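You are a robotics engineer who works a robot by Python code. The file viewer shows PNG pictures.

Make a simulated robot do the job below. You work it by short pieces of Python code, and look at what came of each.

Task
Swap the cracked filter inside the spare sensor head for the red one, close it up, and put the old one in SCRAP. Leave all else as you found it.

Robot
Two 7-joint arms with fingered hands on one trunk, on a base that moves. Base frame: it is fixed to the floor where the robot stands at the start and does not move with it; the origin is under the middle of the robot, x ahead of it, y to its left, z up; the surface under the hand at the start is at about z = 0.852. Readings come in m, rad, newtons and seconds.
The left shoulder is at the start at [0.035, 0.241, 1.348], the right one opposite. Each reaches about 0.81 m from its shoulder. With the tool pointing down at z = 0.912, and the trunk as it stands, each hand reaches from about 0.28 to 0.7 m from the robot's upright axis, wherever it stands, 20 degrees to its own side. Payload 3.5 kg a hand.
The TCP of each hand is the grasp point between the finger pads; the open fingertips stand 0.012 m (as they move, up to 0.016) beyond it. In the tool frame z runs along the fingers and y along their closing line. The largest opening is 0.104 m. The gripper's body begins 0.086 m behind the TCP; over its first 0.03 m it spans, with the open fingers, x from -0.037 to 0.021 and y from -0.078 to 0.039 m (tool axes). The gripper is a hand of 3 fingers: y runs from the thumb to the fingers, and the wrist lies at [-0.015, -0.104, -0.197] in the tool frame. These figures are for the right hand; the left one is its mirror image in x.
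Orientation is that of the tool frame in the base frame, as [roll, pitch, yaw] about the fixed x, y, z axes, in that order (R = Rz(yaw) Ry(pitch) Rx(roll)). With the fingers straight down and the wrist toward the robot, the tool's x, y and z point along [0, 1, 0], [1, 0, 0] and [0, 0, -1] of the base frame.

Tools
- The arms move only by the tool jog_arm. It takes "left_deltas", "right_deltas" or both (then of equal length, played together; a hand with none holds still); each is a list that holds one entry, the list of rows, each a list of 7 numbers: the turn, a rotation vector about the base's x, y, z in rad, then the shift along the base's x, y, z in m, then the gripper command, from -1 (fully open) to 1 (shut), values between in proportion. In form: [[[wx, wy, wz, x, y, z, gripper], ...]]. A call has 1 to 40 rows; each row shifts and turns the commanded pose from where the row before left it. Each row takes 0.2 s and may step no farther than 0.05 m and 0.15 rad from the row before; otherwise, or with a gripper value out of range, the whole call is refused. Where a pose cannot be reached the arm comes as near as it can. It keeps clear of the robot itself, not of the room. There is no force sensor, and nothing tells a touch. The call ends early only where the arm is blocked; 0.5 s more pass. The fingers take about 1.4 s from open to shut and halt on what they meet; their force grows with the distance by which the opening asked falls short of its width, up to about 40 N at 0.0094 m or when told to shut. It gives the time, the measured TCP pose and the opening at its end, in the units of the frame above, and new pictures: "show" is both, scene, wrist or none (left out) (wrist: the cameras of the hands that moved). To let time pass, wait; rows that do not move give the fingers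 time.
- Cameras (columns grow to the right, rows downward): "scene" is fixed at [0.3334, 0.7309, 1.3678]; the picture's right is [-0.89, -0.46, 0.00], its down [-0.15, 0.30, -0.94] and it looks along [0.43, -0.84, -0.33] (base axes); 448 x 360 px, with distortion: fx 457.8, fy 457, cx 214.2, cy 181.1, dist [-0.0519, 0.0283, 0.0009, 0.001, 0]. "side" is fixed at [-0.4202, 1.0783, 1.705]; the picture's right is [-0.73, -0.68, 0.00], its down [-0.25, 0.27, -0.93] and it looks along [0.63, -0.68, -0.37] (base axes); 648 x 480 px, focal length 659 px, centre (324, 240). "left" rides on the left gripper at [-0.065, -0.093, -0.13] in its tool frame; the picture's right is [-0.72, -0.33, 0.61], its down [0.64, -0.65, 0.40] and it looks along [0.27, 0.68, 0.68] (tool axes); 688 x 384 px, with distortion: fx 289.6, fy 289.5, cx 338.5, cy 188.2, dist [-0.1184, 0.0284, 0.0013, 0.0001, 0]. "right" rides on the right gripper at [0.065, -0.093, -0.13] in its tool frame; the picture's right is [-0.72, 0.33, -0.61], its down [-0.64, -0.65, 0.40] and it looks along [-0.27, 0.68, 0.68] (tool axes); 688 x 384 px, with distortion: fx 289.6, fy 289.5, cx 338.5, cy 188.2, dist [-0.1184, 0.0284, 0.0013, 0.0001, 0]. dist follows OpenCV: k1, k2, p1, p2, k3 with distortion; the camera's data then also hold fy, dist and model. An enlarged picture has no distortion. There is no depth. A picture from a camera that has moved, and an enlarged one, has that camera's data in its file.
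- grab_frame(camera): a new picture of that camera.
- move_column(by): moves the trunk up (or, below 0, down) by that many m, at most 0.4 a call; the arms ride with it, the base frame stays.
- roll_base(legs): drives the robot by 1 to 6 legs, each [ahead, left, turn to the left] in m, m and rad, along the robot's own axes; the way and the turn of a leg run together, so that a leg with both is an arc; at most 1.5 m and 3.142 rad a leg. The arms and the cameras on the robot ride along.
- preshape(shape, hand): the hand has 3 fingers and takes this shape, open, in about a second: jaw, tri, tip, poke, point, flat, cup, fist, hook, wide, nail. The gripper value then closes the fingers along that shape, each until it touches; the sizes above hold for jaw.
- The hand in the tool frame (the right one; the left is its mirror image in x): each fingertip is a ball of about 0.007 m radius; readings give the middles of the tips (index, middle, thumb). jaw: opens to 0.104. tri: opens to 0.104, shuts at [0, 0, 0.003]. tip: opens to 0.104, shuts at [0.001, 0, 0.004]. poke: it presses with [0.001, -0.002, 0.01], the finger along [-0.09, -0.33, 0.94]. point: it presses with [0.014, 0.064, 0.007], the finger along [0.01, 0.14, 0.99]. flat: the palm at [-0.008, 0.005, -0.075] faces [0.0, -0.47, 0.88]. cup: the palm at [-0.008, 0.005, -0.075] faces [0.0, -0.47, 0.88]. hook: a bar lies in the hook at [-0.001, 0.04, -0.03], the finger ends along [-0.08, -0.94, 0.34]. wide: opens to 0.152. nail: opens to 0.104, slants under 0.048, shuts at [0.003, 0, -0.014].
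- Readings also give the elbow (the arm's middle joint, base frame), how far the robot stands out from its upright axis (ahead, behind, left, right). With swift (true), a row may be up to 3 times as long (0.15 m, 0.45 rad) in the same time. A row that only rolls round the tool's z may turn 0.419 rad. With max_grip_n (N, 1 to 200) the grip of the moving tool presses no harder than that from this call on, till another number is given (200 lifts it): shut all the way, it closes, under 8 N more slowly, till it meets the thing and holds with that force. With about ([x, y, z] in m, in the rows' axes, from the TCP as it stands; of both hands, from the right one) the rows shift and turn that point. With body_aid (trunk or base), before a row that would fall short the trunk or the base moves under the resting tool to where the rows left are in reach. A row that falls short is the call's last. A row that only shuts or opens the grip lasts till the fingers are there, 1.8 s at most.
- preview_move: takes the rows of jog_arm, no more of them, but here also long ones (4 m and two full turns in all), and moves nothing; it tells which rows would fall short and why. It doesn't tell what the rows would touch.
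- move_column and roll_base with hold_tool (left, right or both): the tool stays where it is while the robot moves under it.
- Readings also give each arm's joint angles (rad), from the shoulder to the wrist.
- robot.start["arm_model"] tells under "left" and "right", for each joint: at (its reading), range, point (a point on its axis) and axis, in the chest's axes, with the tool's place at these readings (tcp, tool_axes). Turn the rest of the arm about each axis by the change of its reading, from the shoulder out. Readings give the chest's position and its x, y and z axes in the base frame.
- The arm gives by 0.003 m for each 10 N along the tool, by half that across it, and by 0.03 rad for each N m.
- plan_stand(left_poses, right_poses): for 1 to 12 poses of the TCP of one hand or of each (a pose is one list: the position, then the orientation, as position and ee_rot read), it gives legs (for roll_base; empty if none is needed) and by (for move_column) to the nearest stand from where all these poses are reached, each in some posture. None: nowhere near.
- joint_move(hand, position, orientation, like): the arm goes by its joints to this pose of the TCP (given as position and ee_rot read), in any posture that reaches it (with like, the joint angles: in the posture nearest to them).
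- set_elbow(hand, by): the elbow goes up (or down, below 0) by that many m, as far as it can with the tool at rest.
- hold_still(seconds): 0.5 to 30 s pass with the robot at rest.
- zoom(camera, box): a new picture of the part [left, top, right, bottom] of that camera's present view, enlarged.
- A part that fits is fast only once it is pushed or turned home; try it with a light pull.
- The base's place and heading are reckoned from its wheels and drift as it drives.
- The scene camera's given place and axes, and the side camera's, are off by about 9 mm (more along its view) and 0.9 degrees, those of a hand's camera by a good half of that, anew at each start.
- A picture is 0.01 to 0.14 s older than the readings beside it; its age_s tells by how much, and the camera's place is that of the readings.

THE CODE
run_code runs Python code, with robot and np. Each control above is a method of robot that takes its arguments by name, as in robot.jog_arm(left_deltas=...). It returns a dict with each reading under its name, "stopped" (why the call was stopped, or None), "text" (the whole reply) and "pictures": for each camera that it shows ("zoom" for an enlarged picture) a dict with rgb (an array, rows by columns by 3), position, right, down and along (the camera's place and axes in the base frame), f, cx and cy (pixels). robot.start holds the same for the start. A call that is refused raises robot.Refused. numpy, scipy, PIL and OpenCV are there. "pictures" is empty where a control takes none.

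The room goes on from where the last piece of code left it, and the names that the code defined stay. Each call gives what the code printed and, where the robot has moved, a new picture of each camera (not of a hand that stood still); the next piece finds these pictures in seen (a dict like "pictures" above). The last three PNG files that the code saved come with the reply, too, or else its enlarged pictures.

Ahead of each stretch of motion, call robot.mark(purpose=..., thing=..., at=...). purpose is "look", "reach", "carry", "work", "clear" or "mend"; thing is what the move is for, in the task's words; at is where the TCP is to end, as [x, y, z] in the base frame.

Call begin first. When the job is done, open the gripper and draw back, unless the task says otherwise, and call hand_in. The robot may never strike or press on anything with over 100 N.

Request:
begin()

```text
The code runs in /workdir/runs/start0.
clock: 0.0
left_position: [0.4884, -0.027, 1.2188]
left_ee_rot: [-3.141, 0.0, 1.57]
left_finger_gap: 0.1036
left_shape: jaw
left_fingertips: [[-0.0055, 0.0576, 0.0023], [0.0109, 0.0595, 0.0041], [-0.0006, -0.0591, 0.0023]]
left_joint angles: [1.276, -0.003, -0.955, 1.648, 0.511, -1.967, 1.079]
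left_elbow: [0.3236, 0.2165, 1.2654]
right_position: [0.2745, -0.4046, 1.0649]
right_ee_rot: [-3.142, 0.0, 1.57]
right_finger_gap: 0.1036
right_shape: jaw
right_fingertips: [[0.0057, 0.0577, 0.0021], [-0.0108, 0.0585, 0.0035], [0.0007, -0.0584, 0.0018]]
right_joint angles: [-0.836, 0.817, 0.806, 2.496, 0.934, -1.185, 0.311]
right_elbow: [-0.0997, -0.4742, 1.2108]
trunk travel left (down, up): [-0.443, 0.311]
robot x, y, heading: [0.0003, -0.0013, 0.0]
stands out: [0.565, 0.24, 0.305, 0.547]
chest position: [0.0143, -0.0016, 1.3493]
chest axes: [[0.9991, 0.0, -0.0418], [0.0, 1.0, 0.0], [0.0418, 0.0, 0.9991]]
at 0 s; pictures: scene, right, left, side
```

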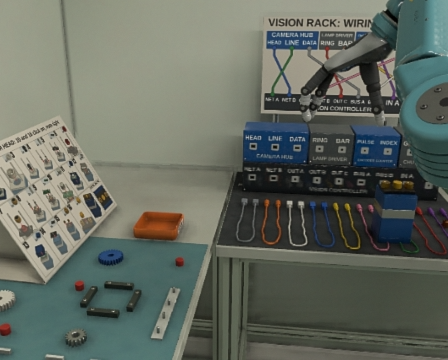

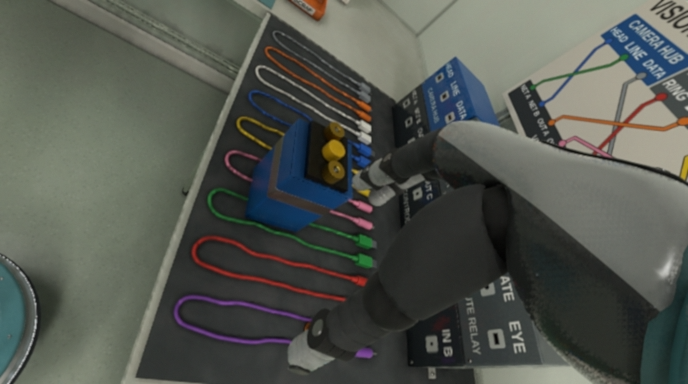

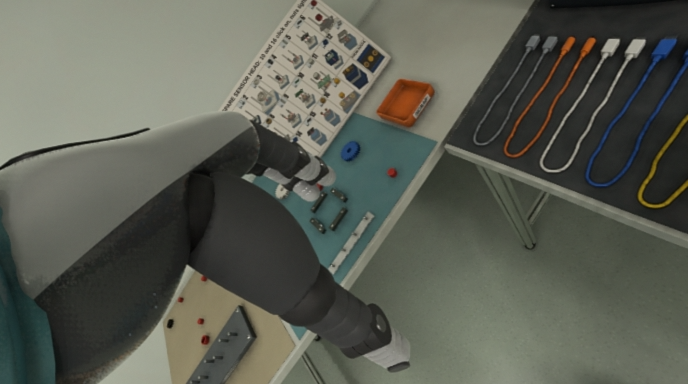

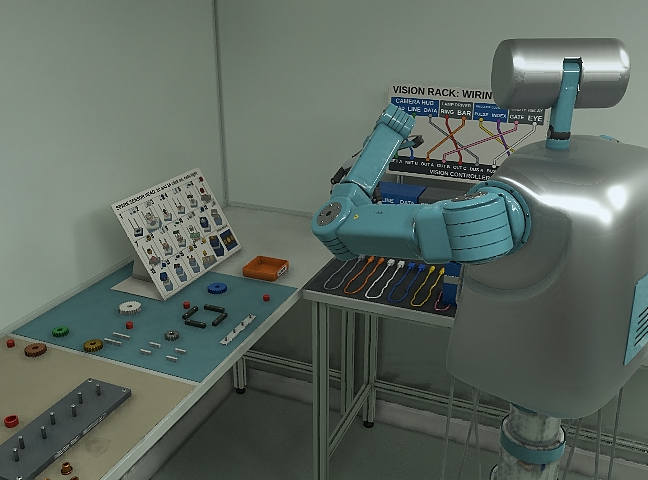

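```python
import os
from PIL import Image
print(robot.start.keys())
def save(p,name):
    Image.fromarray(np.asarray(p['rgb']).astype(np.uint8)).save(name)
def Z(cam,box,name=None):
    r=robot.zoom(camera=cam,box=box)
    p=r['pictures']['zoom']
    if name: save(p,name)
    return p
p=Z('side',[105,160,245,305],'a.png'); print(p['rgb'].shape, {k:v for k,v in p.items() if k!='rgb'})
p=Z('scene',[0,110,130,285],'b.png')
p=Z('left',[215,0,400,160],'c.png')
```

```text
dict_keys(['stopped', 'text', 'clock', 'left_position', 'left_ee_rot', 'left_finger_gap', 'left_shape', 'left_fingertips', 'left_joint angles', 'left_elbow', 'right_position', 'right_ee_rot', 'right_finger_gap', 'right_shape', 'right_fingertips', 'right_joint angles', 'right_elbow', 'trunk travel left (down, up)', 'robot x, y, heading', 'stands out', 'chest position', 'chest axes', 'pictures', 'arm_model'])
(480, 648, 3) {'position': array([-0.4202,  1.0783,  1.705 ]), 'right': array([-0.7302, -0.6832,  0.    ]), 'down': array([-0.2524,  0.2698, -0.9293]), 'along': array([ 0.6349, -0.6786, -0.3695]), 'f': 2182.8, 'cx': 817.2, 'cy': 264.8, 'age_s': 0.034}
at 0 s; pictures: a.png, b.png, c.png
```

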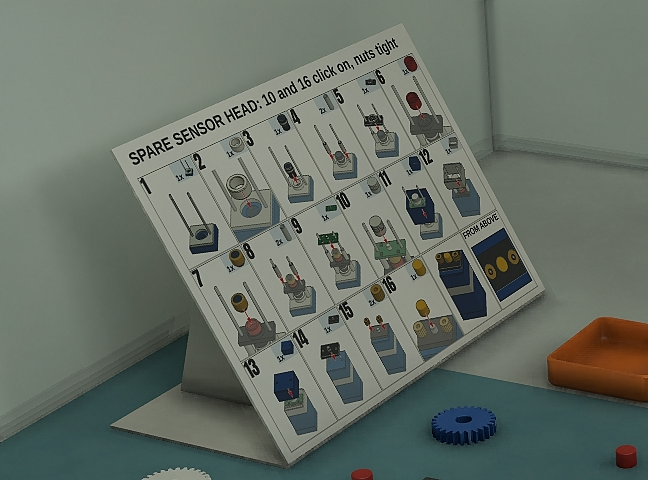

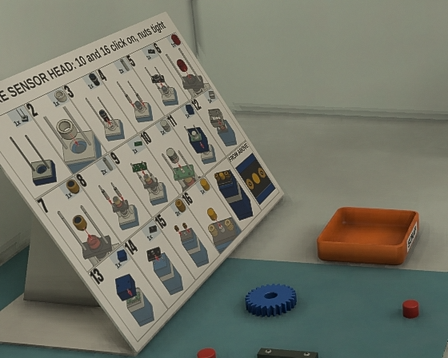

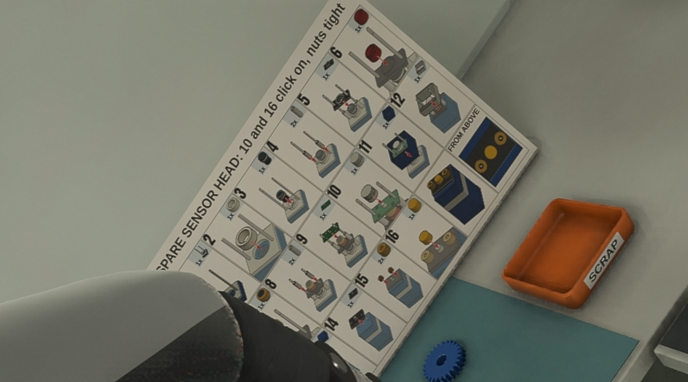

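```python
import cv2
def ZZ(cam,box,name,scale=2,rot=0):
    p=Z(cam,box)
    im=Image.fromarray(np.asarray(p['rgb']).astype(np.uint8))
    im=im.resize((im.width*scale,im.height*scale),Image.LANCZOS)
    if rot: im=im.rotate(rot,expand=True,resample=Image.BICUBIC)
    im.save(name); return p
ZZ('left',[280,0,400,68],'a.png');
ZZ('left',[260,45,380,112],'b.png');
ZZ('left',[230,80,350,147],'c.png');
```

```text
at 0 s; pictures: a.png, b.png, c.png
```

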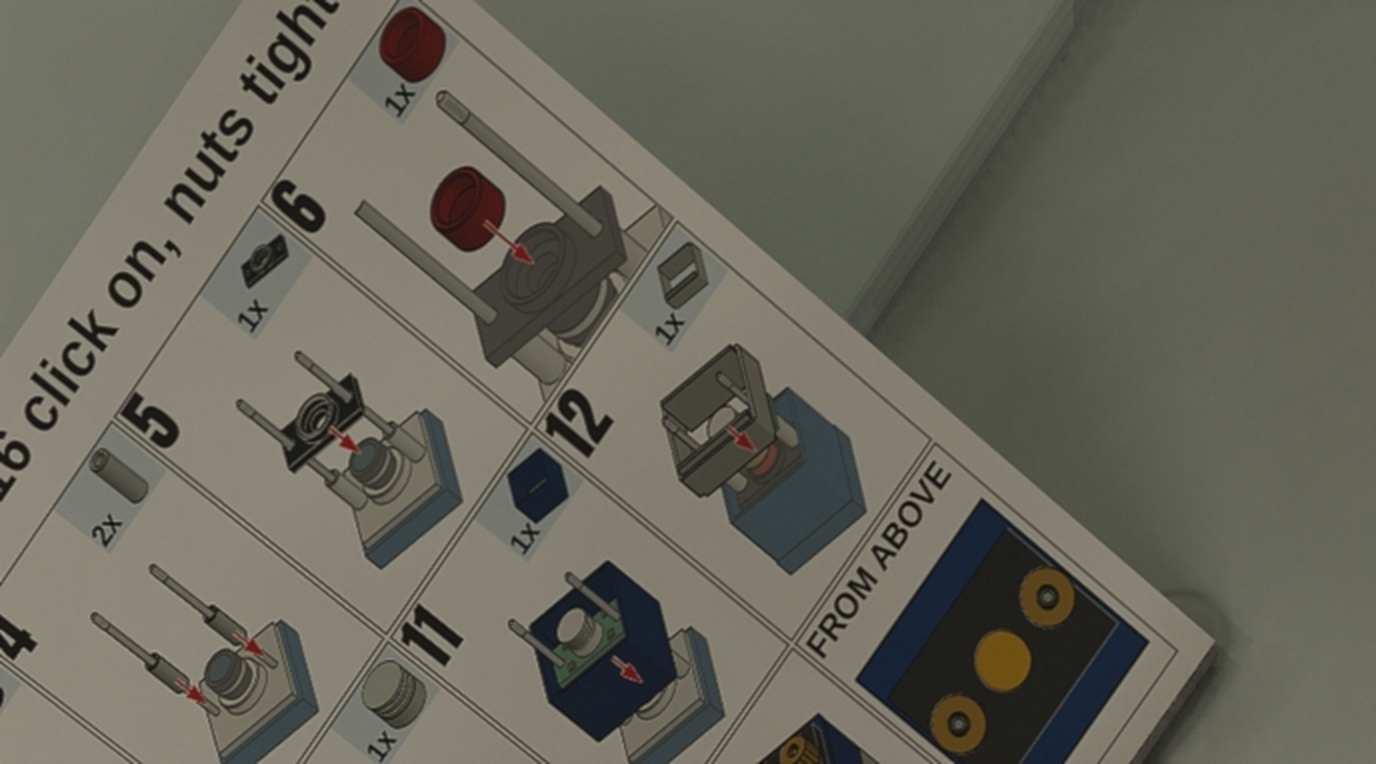

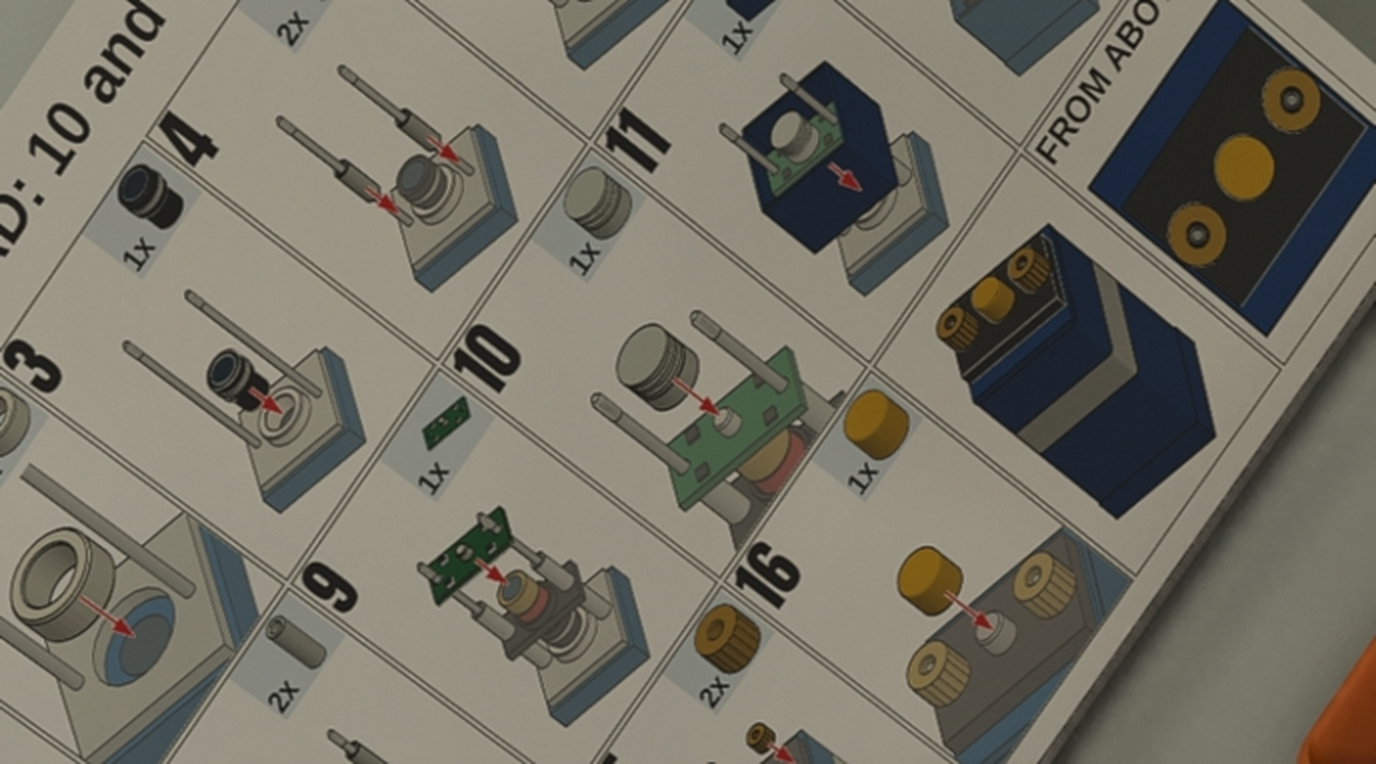

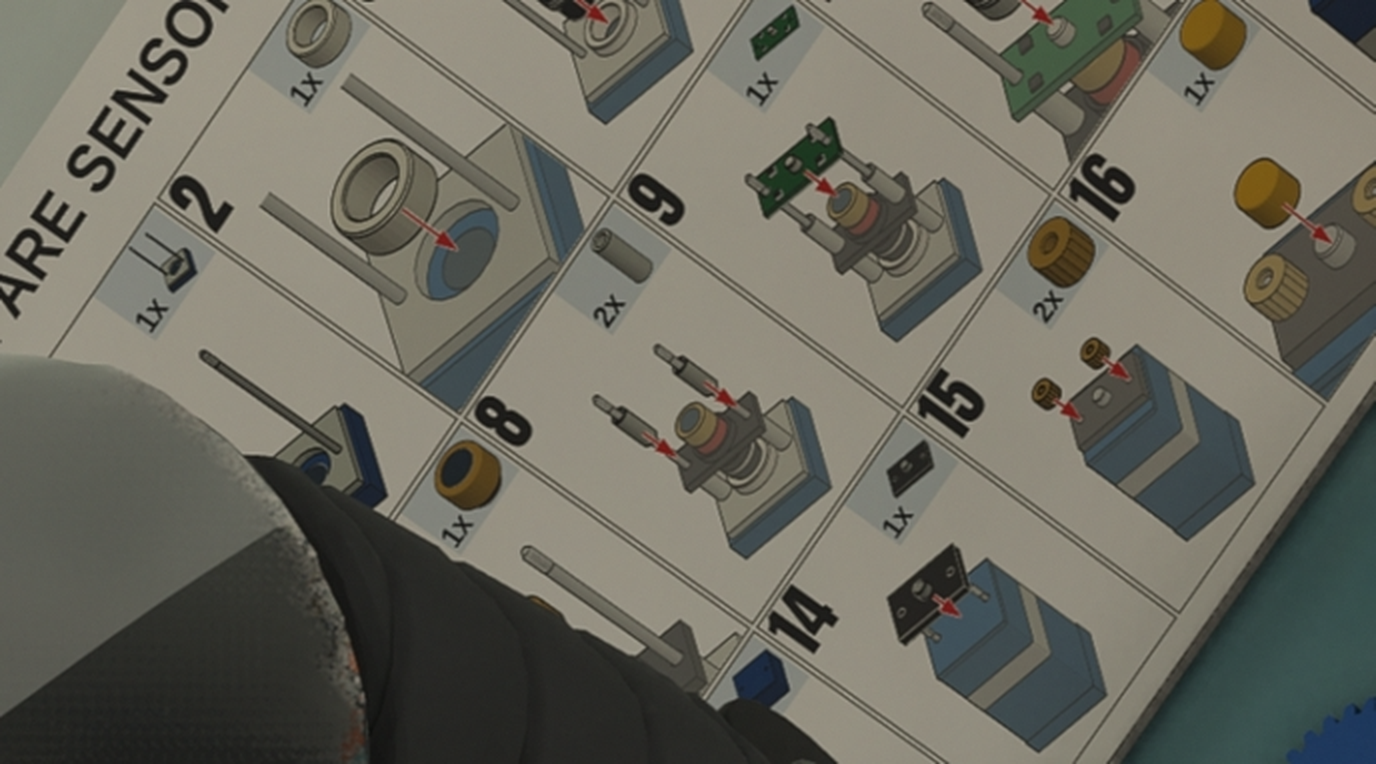

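```python
ZZ('side',[115,210,200,300],'a.png');
ZZ('right',[225,110,385,240],'b.png');
ZZ('scene',[355,165,440,250],'c.png');
```

```text
at 0 s; pictures: a.png, b.png, c.png
```

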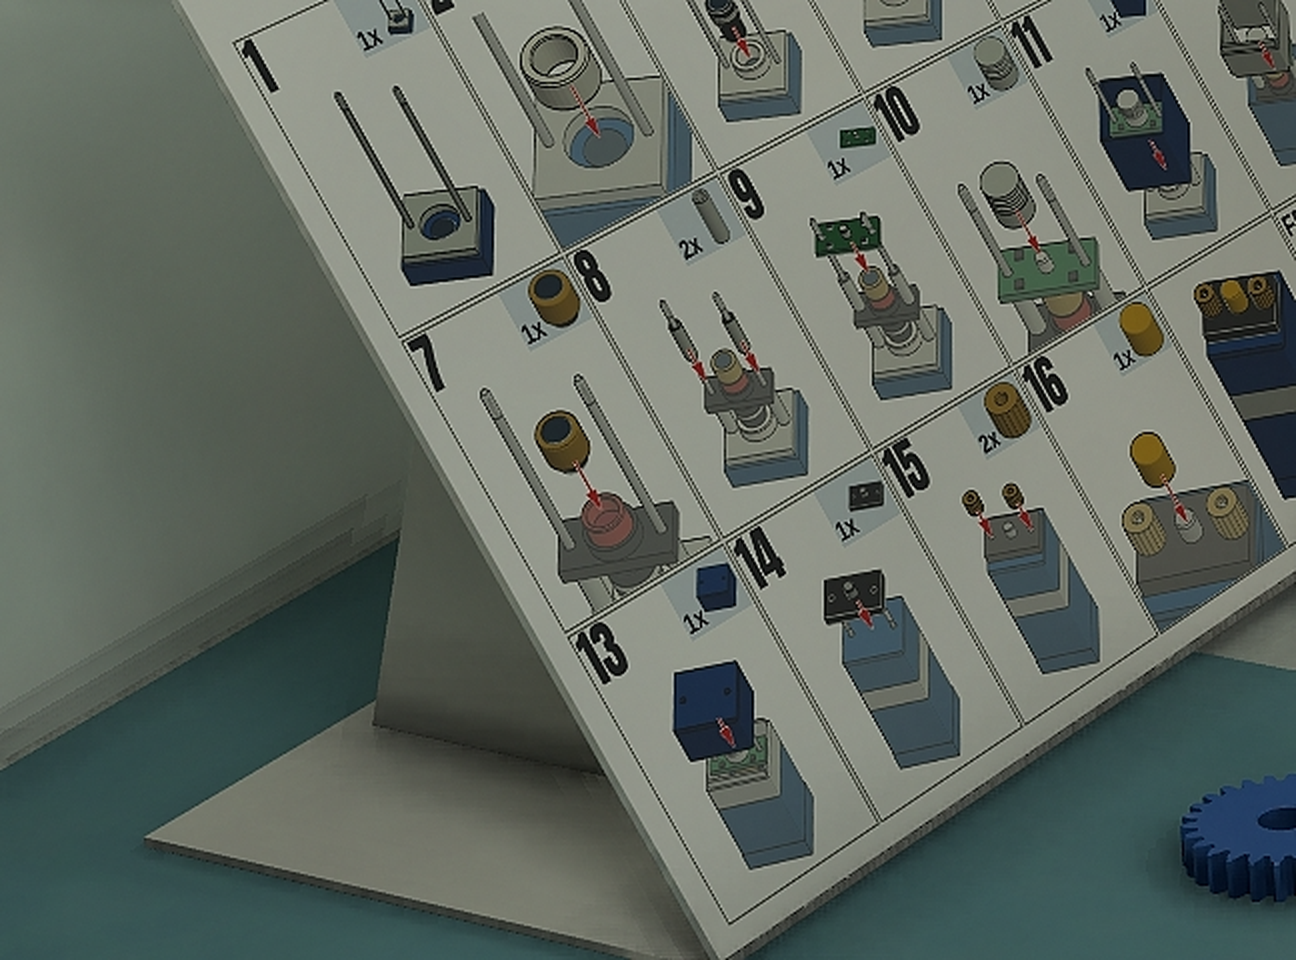

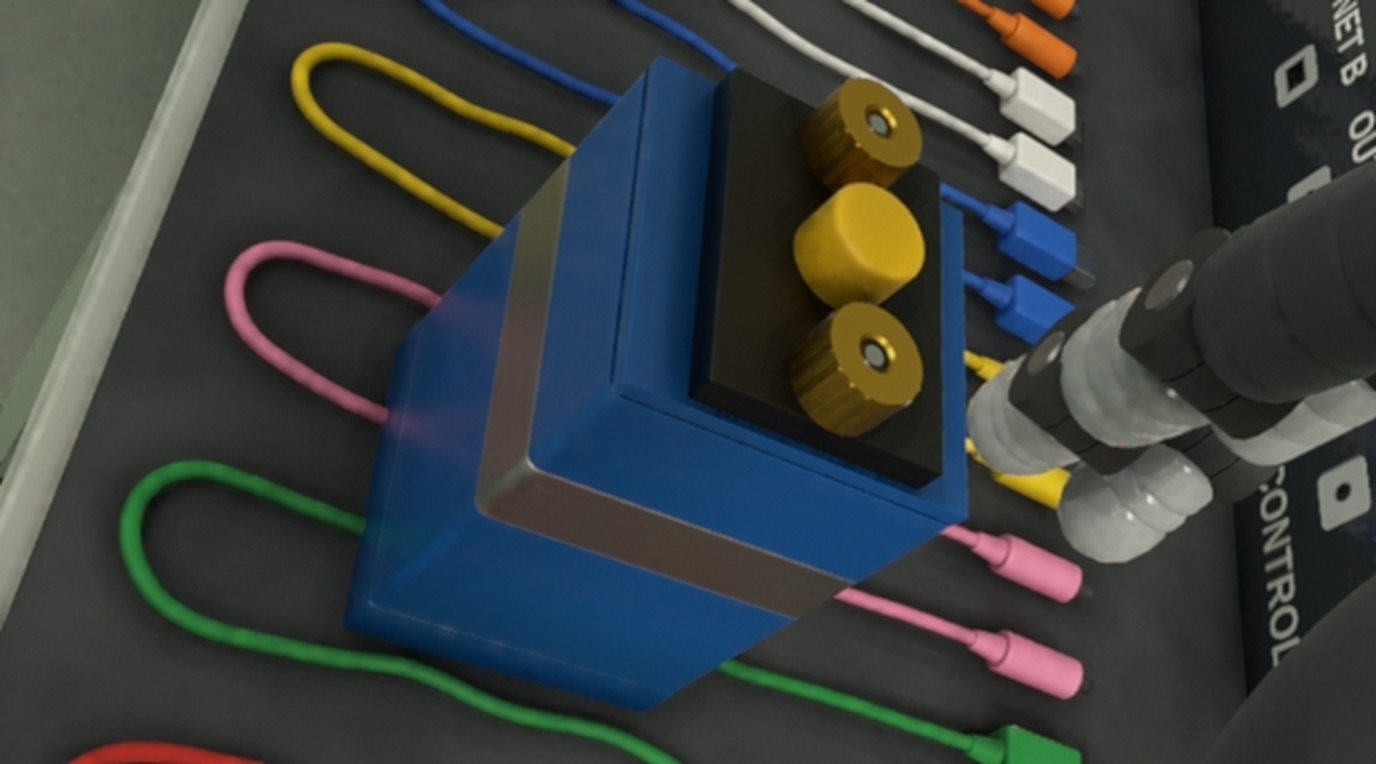

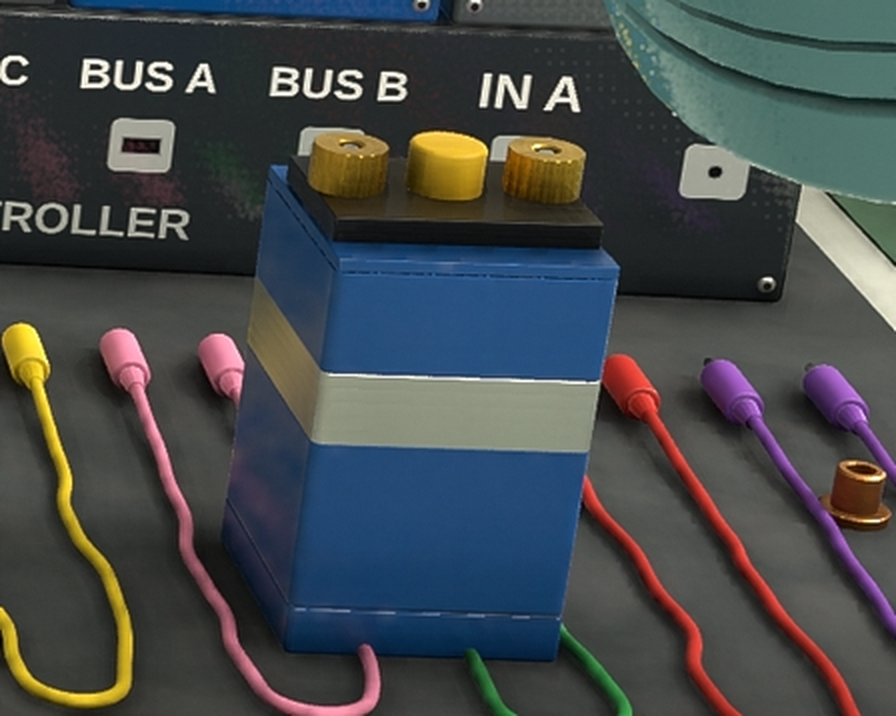

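```python
ZZ('side',[150,250,310,370],'a.png');
ZZ('side',[0,290,160,410],'b.png');
ZZ('side',[0,360,160,480],'c.png');
```

```text
at 0 s; pictures: a.png, b.png, c.png
```

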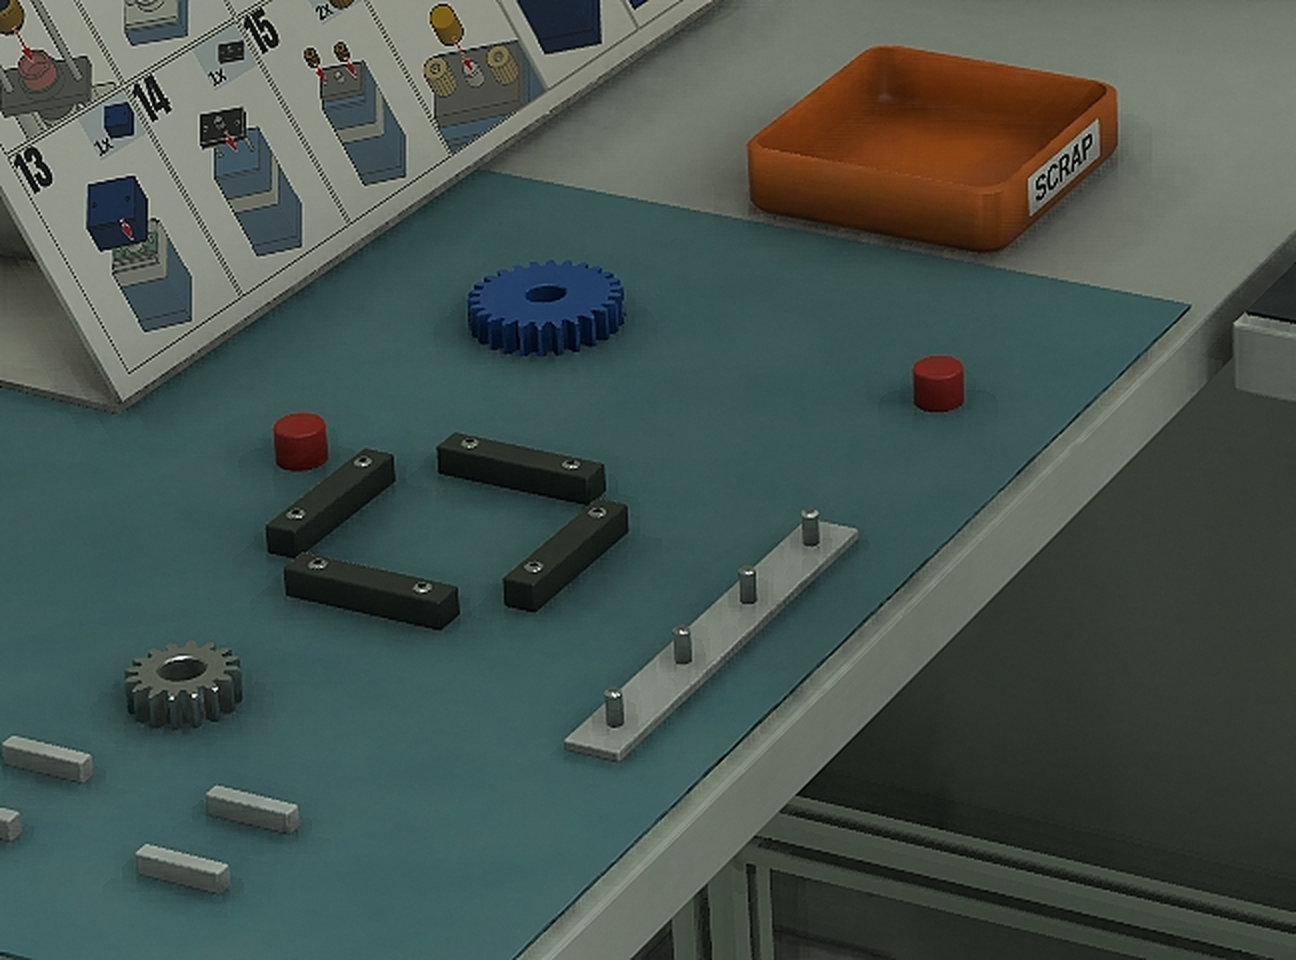

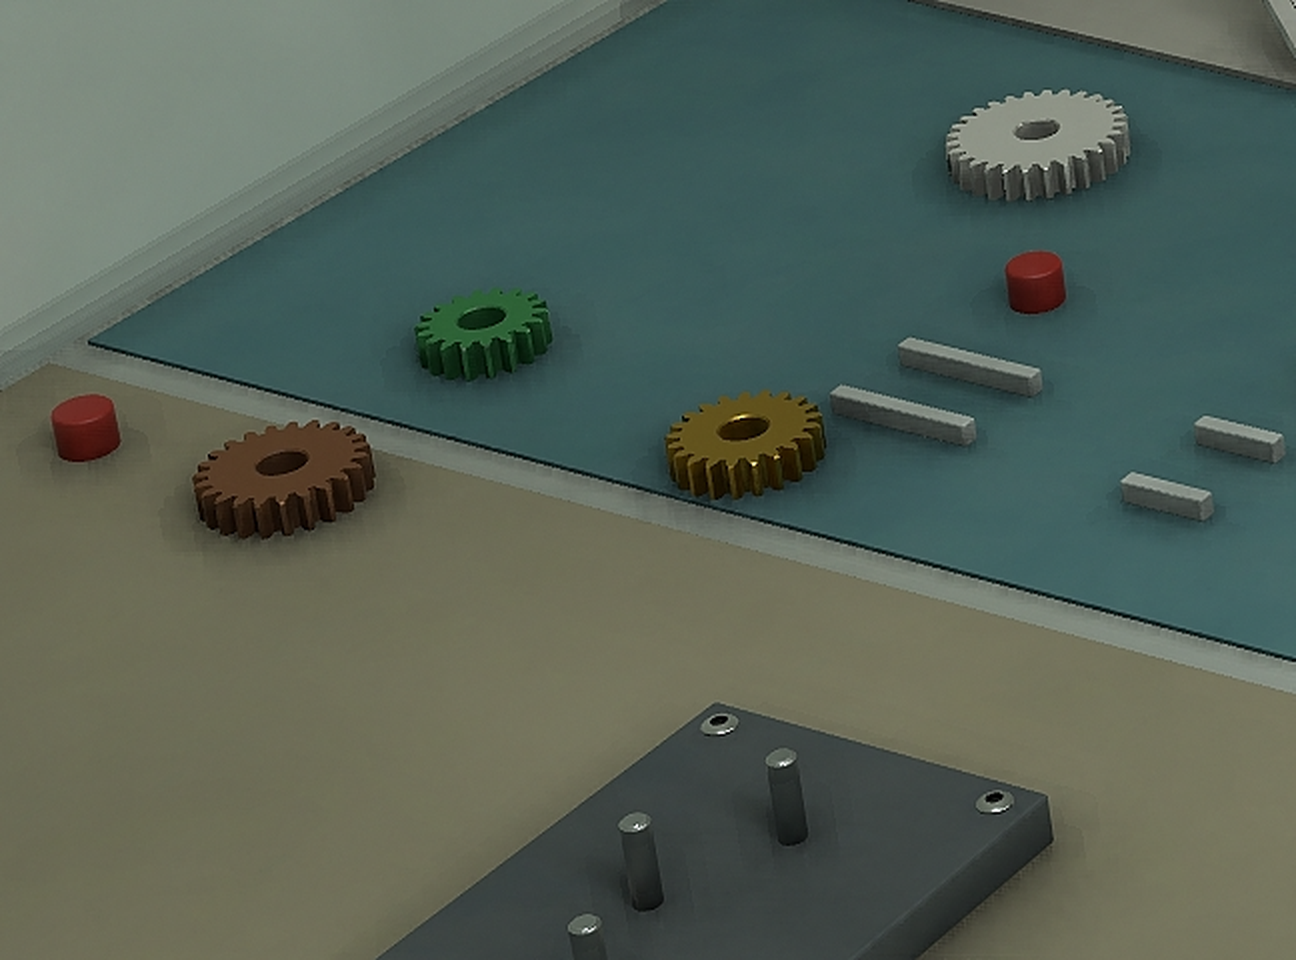

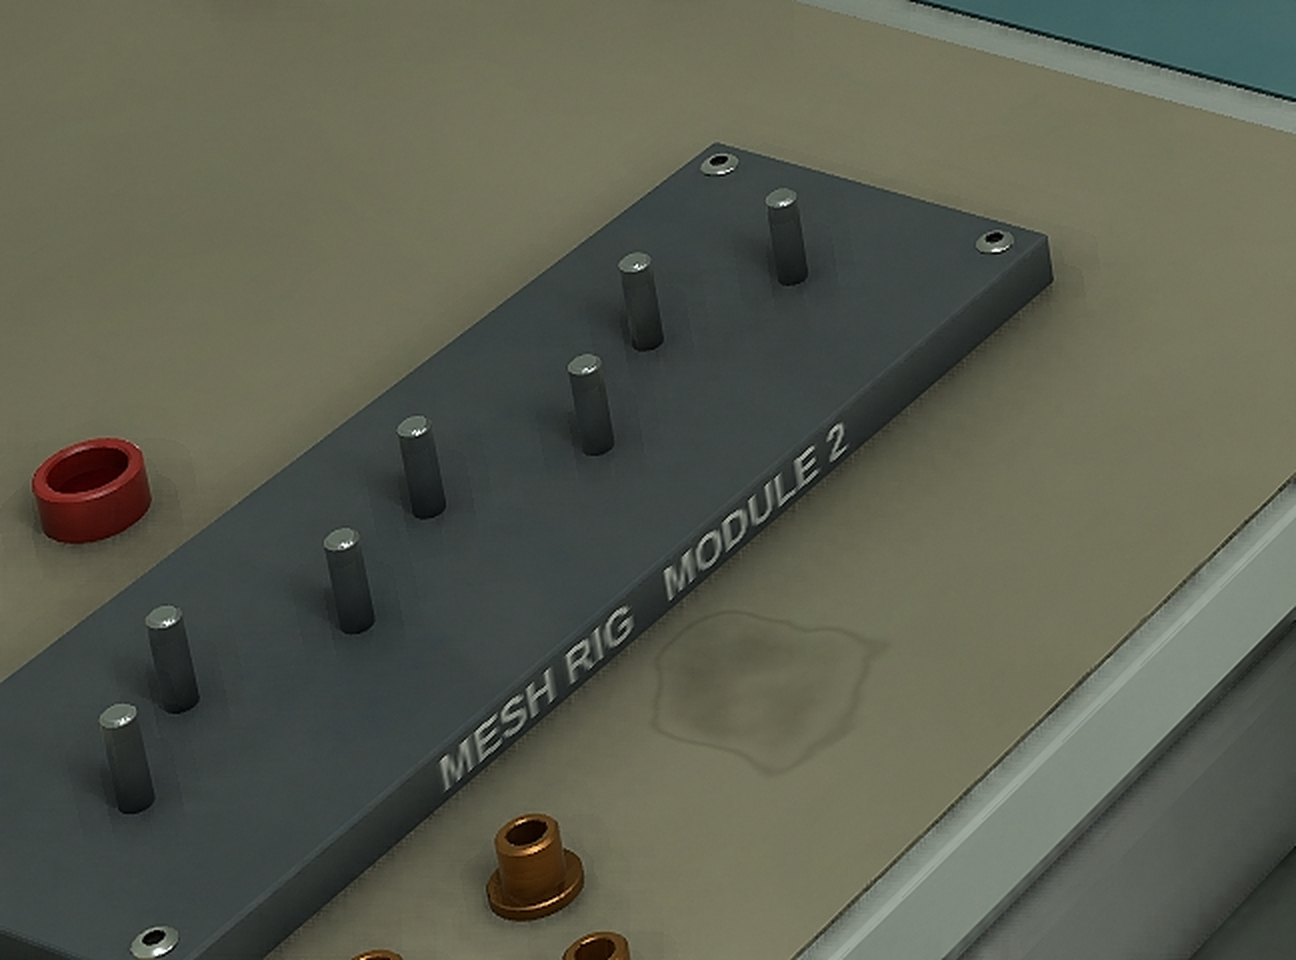

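```python
ZZ('scene',[210,110,448,300],'a.png',3);
ZZ('left',[270,100,450,280],'b.png');
ZZ('left',[140,250,320,384],'c.png');
```

```text
at 0 s; pictures: a.png, b.png, c.png
```

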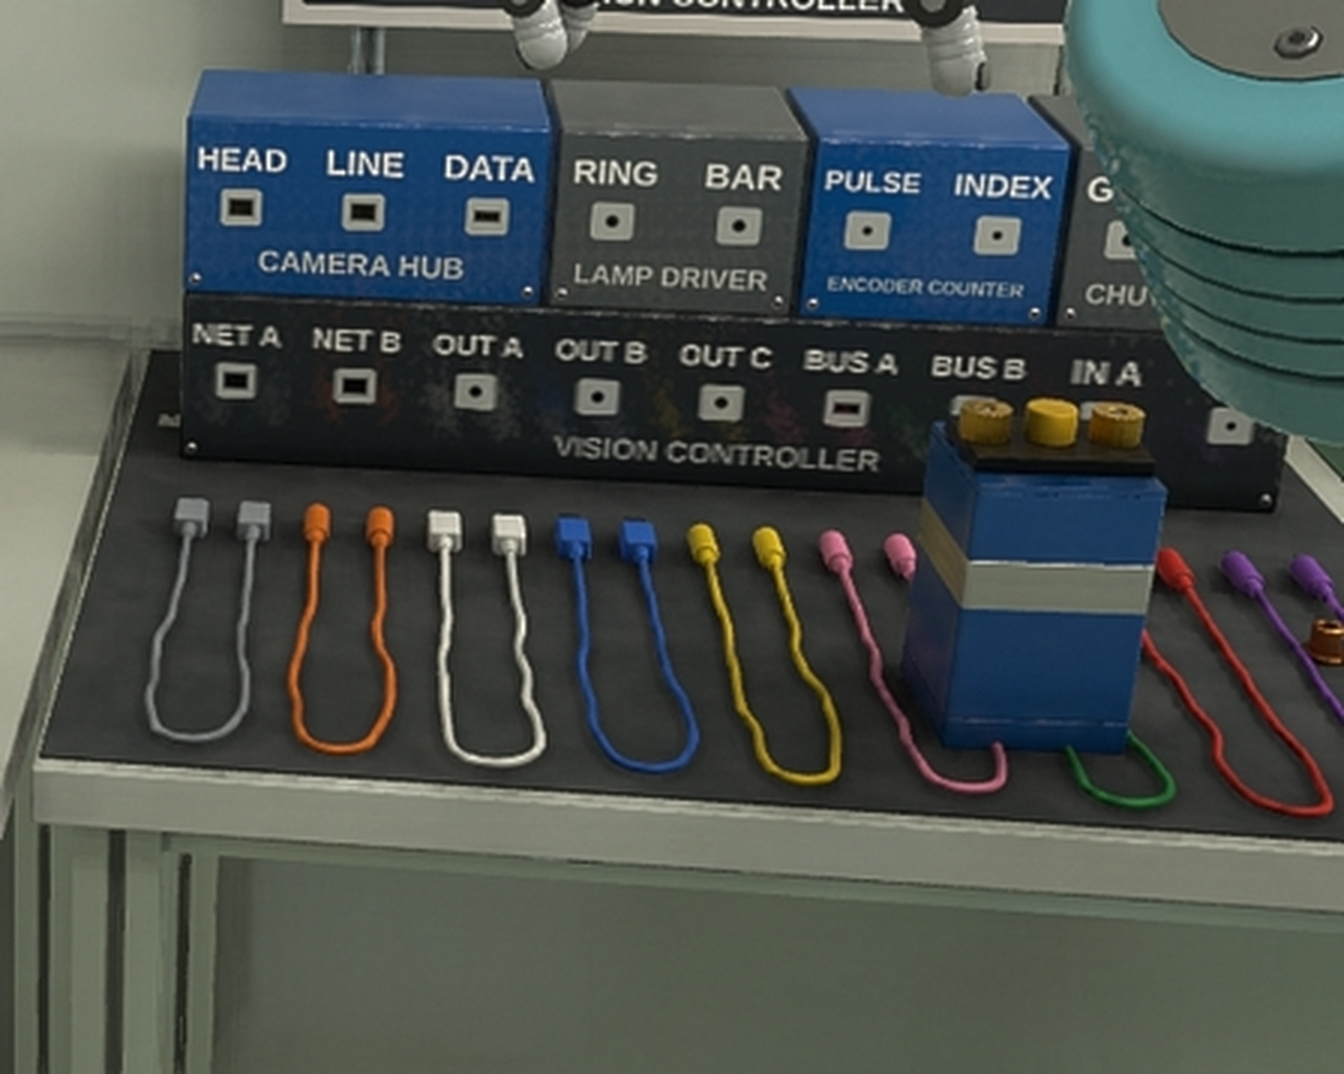

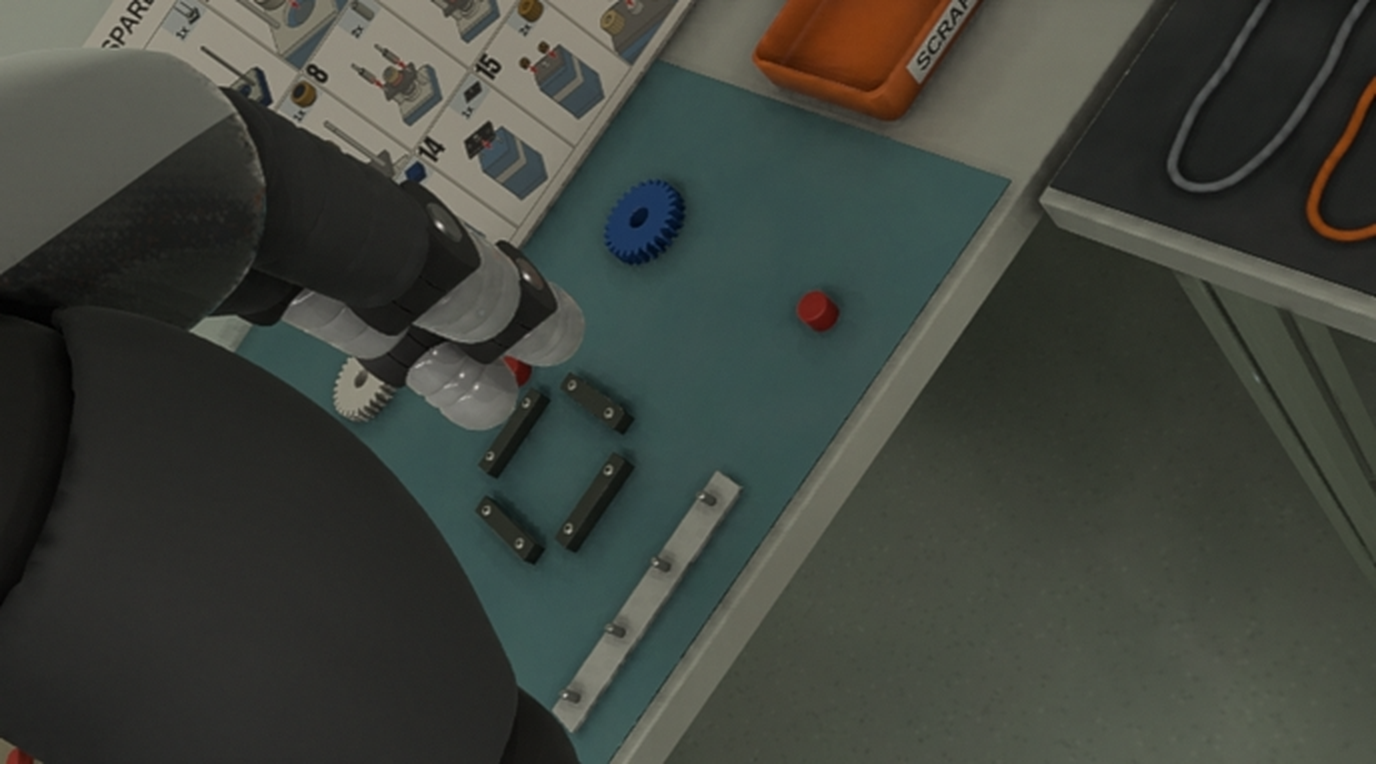

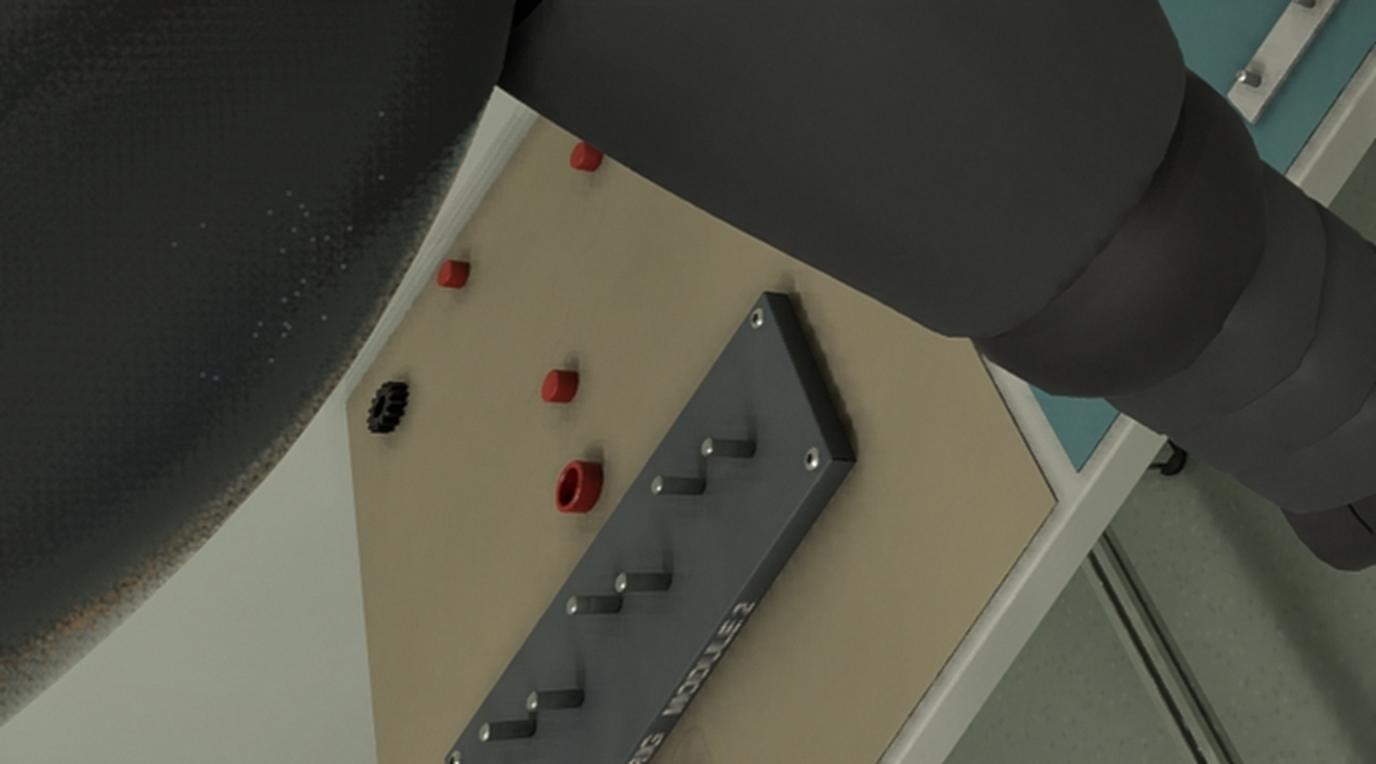

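```python
from scipy.spatial.transform import Rotation as Rot
from scipy.optimize import least_squares
np.set_printoptions(precision=4,suppress=True,linewidth=160)
S=robot.start
for k,p in S['pictures'].items():
    print(k,{a:b for a,b in p.items() if a!='rgb'})
print(S['arm_model'])
def ray(p,u,v):
    fx=p['f']; fy=p.get('fy',fx)
    if 'dist' in p:
        K=np.array([[fx,0,p['cx']],[0,fy,p['cy']],[0,0,1]])
        x,y=cv2.undistortPointsIter(np.array([[[u,v]]],float),K,np.array(p['dist'],float),None,None,(3,50,1e-9))[0,0]
    else:
        x=(u-p['cx'])/fx;y=(v-p['cy'])/fy
    d=np.array(p['right'])*x+np.array(p['down'])*y+np.array(p['along'])
    return np.array(p['position']),d/np.linalg.norm(d)
def onz(p,u,v,z):
    o,d=ray(p,u,v); return o+d*(z-o[2])/d[2]
def tri(rs):
    A=np.zeros((3,3));b=np.zeros(3)
    for o,d in rs:
        M=np.eye(3)-np.outer(d,d);A+=M;b+=M@o
    X=np.linalg.solve(A,b)
    return X,[np.linalg.norm(np.cross(X-o,d)) for o,d in rs]
P=S['pictures']
print('filter',tri([ray(P['side'],11.5,420),ray(P['left'],205,340)]))
print('redcap',tri([ray(P['side'],266,297),ray(P['left'],392,172),ray(P['scene'],180,261)]))
print('cap',tri([ray(P['scene'],398,183),ray(P['right'],336,150)]))
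for n,(u,v) in dict(scrap=(266,268),nest=(205,317),peg1=(250,318),peg4=(226,339),filt=(11.5,424),corner=(297,288),edge=(150,432)).items():
    print(n,onz(P['side'],u,v,0.852))
```

```text
scene {'position': array([0.3334, 0.7309, 1.3678]), 'right': array([-0.8897, -0.4566,  0.    ]), 'down': array([-0.152 ,  0.2962, -0.943 ]), 'along': array([ 0.4305, -0.8389, -0.3329]), 'f': 457.8, 'cx': 214.2, 'cy': 181.1, 'fy': 457.0, 'dist': array([-0.0519,  0.0283,  0.0009,  0.001 ,  0.    ]), 'model': 'radial', 'age_s': 0.027}
right {'position': array([ 0.1811, -0.3389,  1.195 ]), 'right': array([ 0.3278, -0.7192,  0.6126]), 'down': array([-0.6527, -0.6412, -0.4034]), 'along': array([ 0.6829, -0.2676, -0.6797]), 'f': 289.6, 'cx': 338.5, 'cy': 188.2, 'fy': 289.5, 'dist': array([-0.1184,  0.0284,  0.0013,  0.0001,  0.    ]), 'model': 'radial', 'age_s': 0.037}
left {'position': array([ 0.3952, -0.0919,  1.3467]), 'right': array([-0.3264, -0.7186, -0.614 ]), 'down': array([-0.6524,  0.6414, -0.4038]), 'along': array([ 0.684 ,  0.2687, -0.6781]), 'f': 289.6, 'cx': 338.5, 'cy': 188.2, 'fy': 289.5, 'dist': array([-0.1184,  0.0284,  0.0013,  0.0001,  0.    ]), 'model': 'radial', 'age_s': 0.04}
side {'position': array([-0.4202,  1.0783,  1.705 ]), 'right': array([-0.7302, -0.6832,  0.    ]), 'down': array([-0.2524,  0.2698, -0.9293]), 'along': array([ 0.6349, -0.6786, -0.3695]), 'f': 659.4, 'cx': 324.0, 'cy': 240.0, 'age_s': 0.034}
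{'left': {'at': [1.27601, -0.00297, -0.954, 1.64724, 0.51068, -1.96751, 1.07896], 'range': [[-1.15192, 2.96706], [-0.40143, 2.56563], [-2.56563, 2.56563], [0.03491, 2.51327], [-2.86234, 2.86234], [-2.00713, 2.00713], [-3.00197, 3.00197]], 'point': [[0.02, 0.1735, 0.0], [0.02, 0.2405, 0.0], [0.1066, 0.2402, -0.0263], [0.3133, 0.2162, -0.0717], [0.3493, 0.1418, -0.0276], [0.3668, -0.0121, 0.0812], [0.4017, -0.012, 0.0387]], 'axis': [[0.0, -1.0, 0.0], [0.2906, 0.0, 0.9568], [-0.9568, 0.003, 0.2906], [-0.2387, -0.5784, -0.78], [-0.0922, 0.8131, -0.5748], [-0.6808, -0.4727, -0.5596], [-0.6346, -0.0008, 0.7728]], 'slides': [False, False, False, False, False, False, False], 'tcp': [0.4794, -0.027, -0.1115], 'tool_axes': [[-0.001, 1.0, 0.0003], [0.9991, 0.0009, 0.0417], [0.0417, 0.0003, -0.9991]]}, 'right': {'at': [-0.83671, 0.81734, 0.80634, 2.4953, 0.93323, -1.18508, 0.31119], 'range': [[-1.15192, 2.96706], [-0.40143, 2.56563], [-2.56563, 2.56563], [0.03491, 2.51327], [-2.86234, 2.86234], [-2.00713, 2.00713], [-3.00197, 3.00197]], 'point': [[0.02, -0.1735, 0.0], [0.02, -0.2405, 0.0], [-0.026, -0.3065, -0.0415], [-0.1086, -0.4747, -0.1429], [-0.0159, -0.4732, -0.1305], [0.1583, -0.4193, -0.0796], [0.1932, -0.4193, -0.1221]], 'axis': [[0.0, -1.0, 0.0], [-0.6699, 0.0, 0.7424], [-0.5079, -0.7294, -0.4583], [-0.1088, -0.4735, 0.874], [0.9201, 0.2849, 0.2689], [0.2377, -0.9515, 0.1951], [0.6346, 0.0, -0.7728]], 'slides': [False, False, False, False, False, False, False], 'tcp': [0.2709, -0.4043, -0.2724], 'tool_axes': [[-0.0011, 1.0, -0.0009], [0.9991, 0.0011, 0.0418], [0.0418, -0.0008, -0.9991]]}}
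filter (array([0.792 , 0.701 , 0.8653]), [np.float64(0.00963592812271708), np.float64(0.009635928122716842)])
redcap (array([ 0.814 , -0.0244,  0.8695]), [np.float64(0.01628884221077363), np.float64(0.008787614839884383), np.float64(0.007966618176572545)])
cap (array([ 0.4124, -0.3919,  1.0005]), [np.float64(0.003034478346762363), np.float64(0.0030344783467622953)])
scrap [ 1.0157 -0.1879  0.852 ]
nest [0.8953 0.1436 0.852 ]
peg1 [0.8021 0.0641 0.852 ]
peg4 [0.7621 0.1792 0.852 ]
filt [0.8149 0.6991 0.852 ]
corner [ 0.8412 -0.1529  0.852 ]
edge [0.5847 0.5189 0.852 ]
at 0 s; pictures: none, as the robot has not moved
```

```python
V={}
def ZV(cam,box,key,scale=2,gain=1.0,name=None):
    p=dict(Z(cam,box))
    a=np.asarray(p['rgb']).astype(np.float32)*gain
    im=Image.fromarray(np.clip(a,0,255).astype(np.uint8))
    im=im.resize((im.width*scale,im.height*scale),Image.LANCZOS)
    im.save(name or key+'.png')
    p['rgb']=np.asarray(im); p['f']=p['f']*scale; p['cx0']=p['cx'];p['cy0']=p['cy']
    p['cx']=p['cx']*scale; p['cy']=p['cy']*scale; p['cam']=cam
    V[key]=p; return p
ZV('side',[160,280,280,368],'s1',gain=1.3)
ZV('scene',[60,245,200,355],'c1',3,gain=1.2)
ZV('left',[280,150,430,285],'l1',gain=1.3)
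for k in V: print(k,{a:b for a,b in V[k].items() if a!='rgb'},V[k]['rgb'].shape)
```

```text
s1 {'position': array([-0.4202,  1.0783,  1.705 ]), 'right': array([-0.7302, -0.6832,  0.    ]), 'down': array([-0.2524,  0.2698, -0.9293]), 'along': array([ 0.6349, -0.6786, -0.3695]), 'f': 7121.4, 'cx': 1771.2, 'cy': -427.2, 'age_s': 0.034, 'cx0': 885.6, 'cy0': -213.6, 'cam': 'side'} (960, 1296, 3)
c1 {'position': array([0.3334, 0.7309, 1.3678]), 'right': array([-0.8897, -0.4566,  0.    ]), 'down': array([-0.152 ,  0.2962, -0.943 ]), 'along': array([ 0.4305, -0.8389, -0.3329]), 'f': 4334.4, 'cx': 1478.1, 'cy': -599.7, 'age_s': 0.027, 'cx0': 492.7, 'cy0': -199.9, 'cam': 'scene'} (1074, 1344, 3)
l1 {'position': array([ 0.3952, -0.0919,  1.3467]), 'right': array([-0.3264, -0.7186, -0.614 ]), 'down': array([-0.6524,  0.6414, -0.4038]), 'along': array([ 0.684 ,  0.2687, -0.6781]), 'f': 1605.0, 'cx': 593.2, 'cy': 215.0, 'age_s': 0.04, 'cx0': 296.6, 'cy0': 107.5, 'cam': 'left'} (764, 1376, 3)
at 0 s; pictures: s1.png, c1.png, l1.png
```

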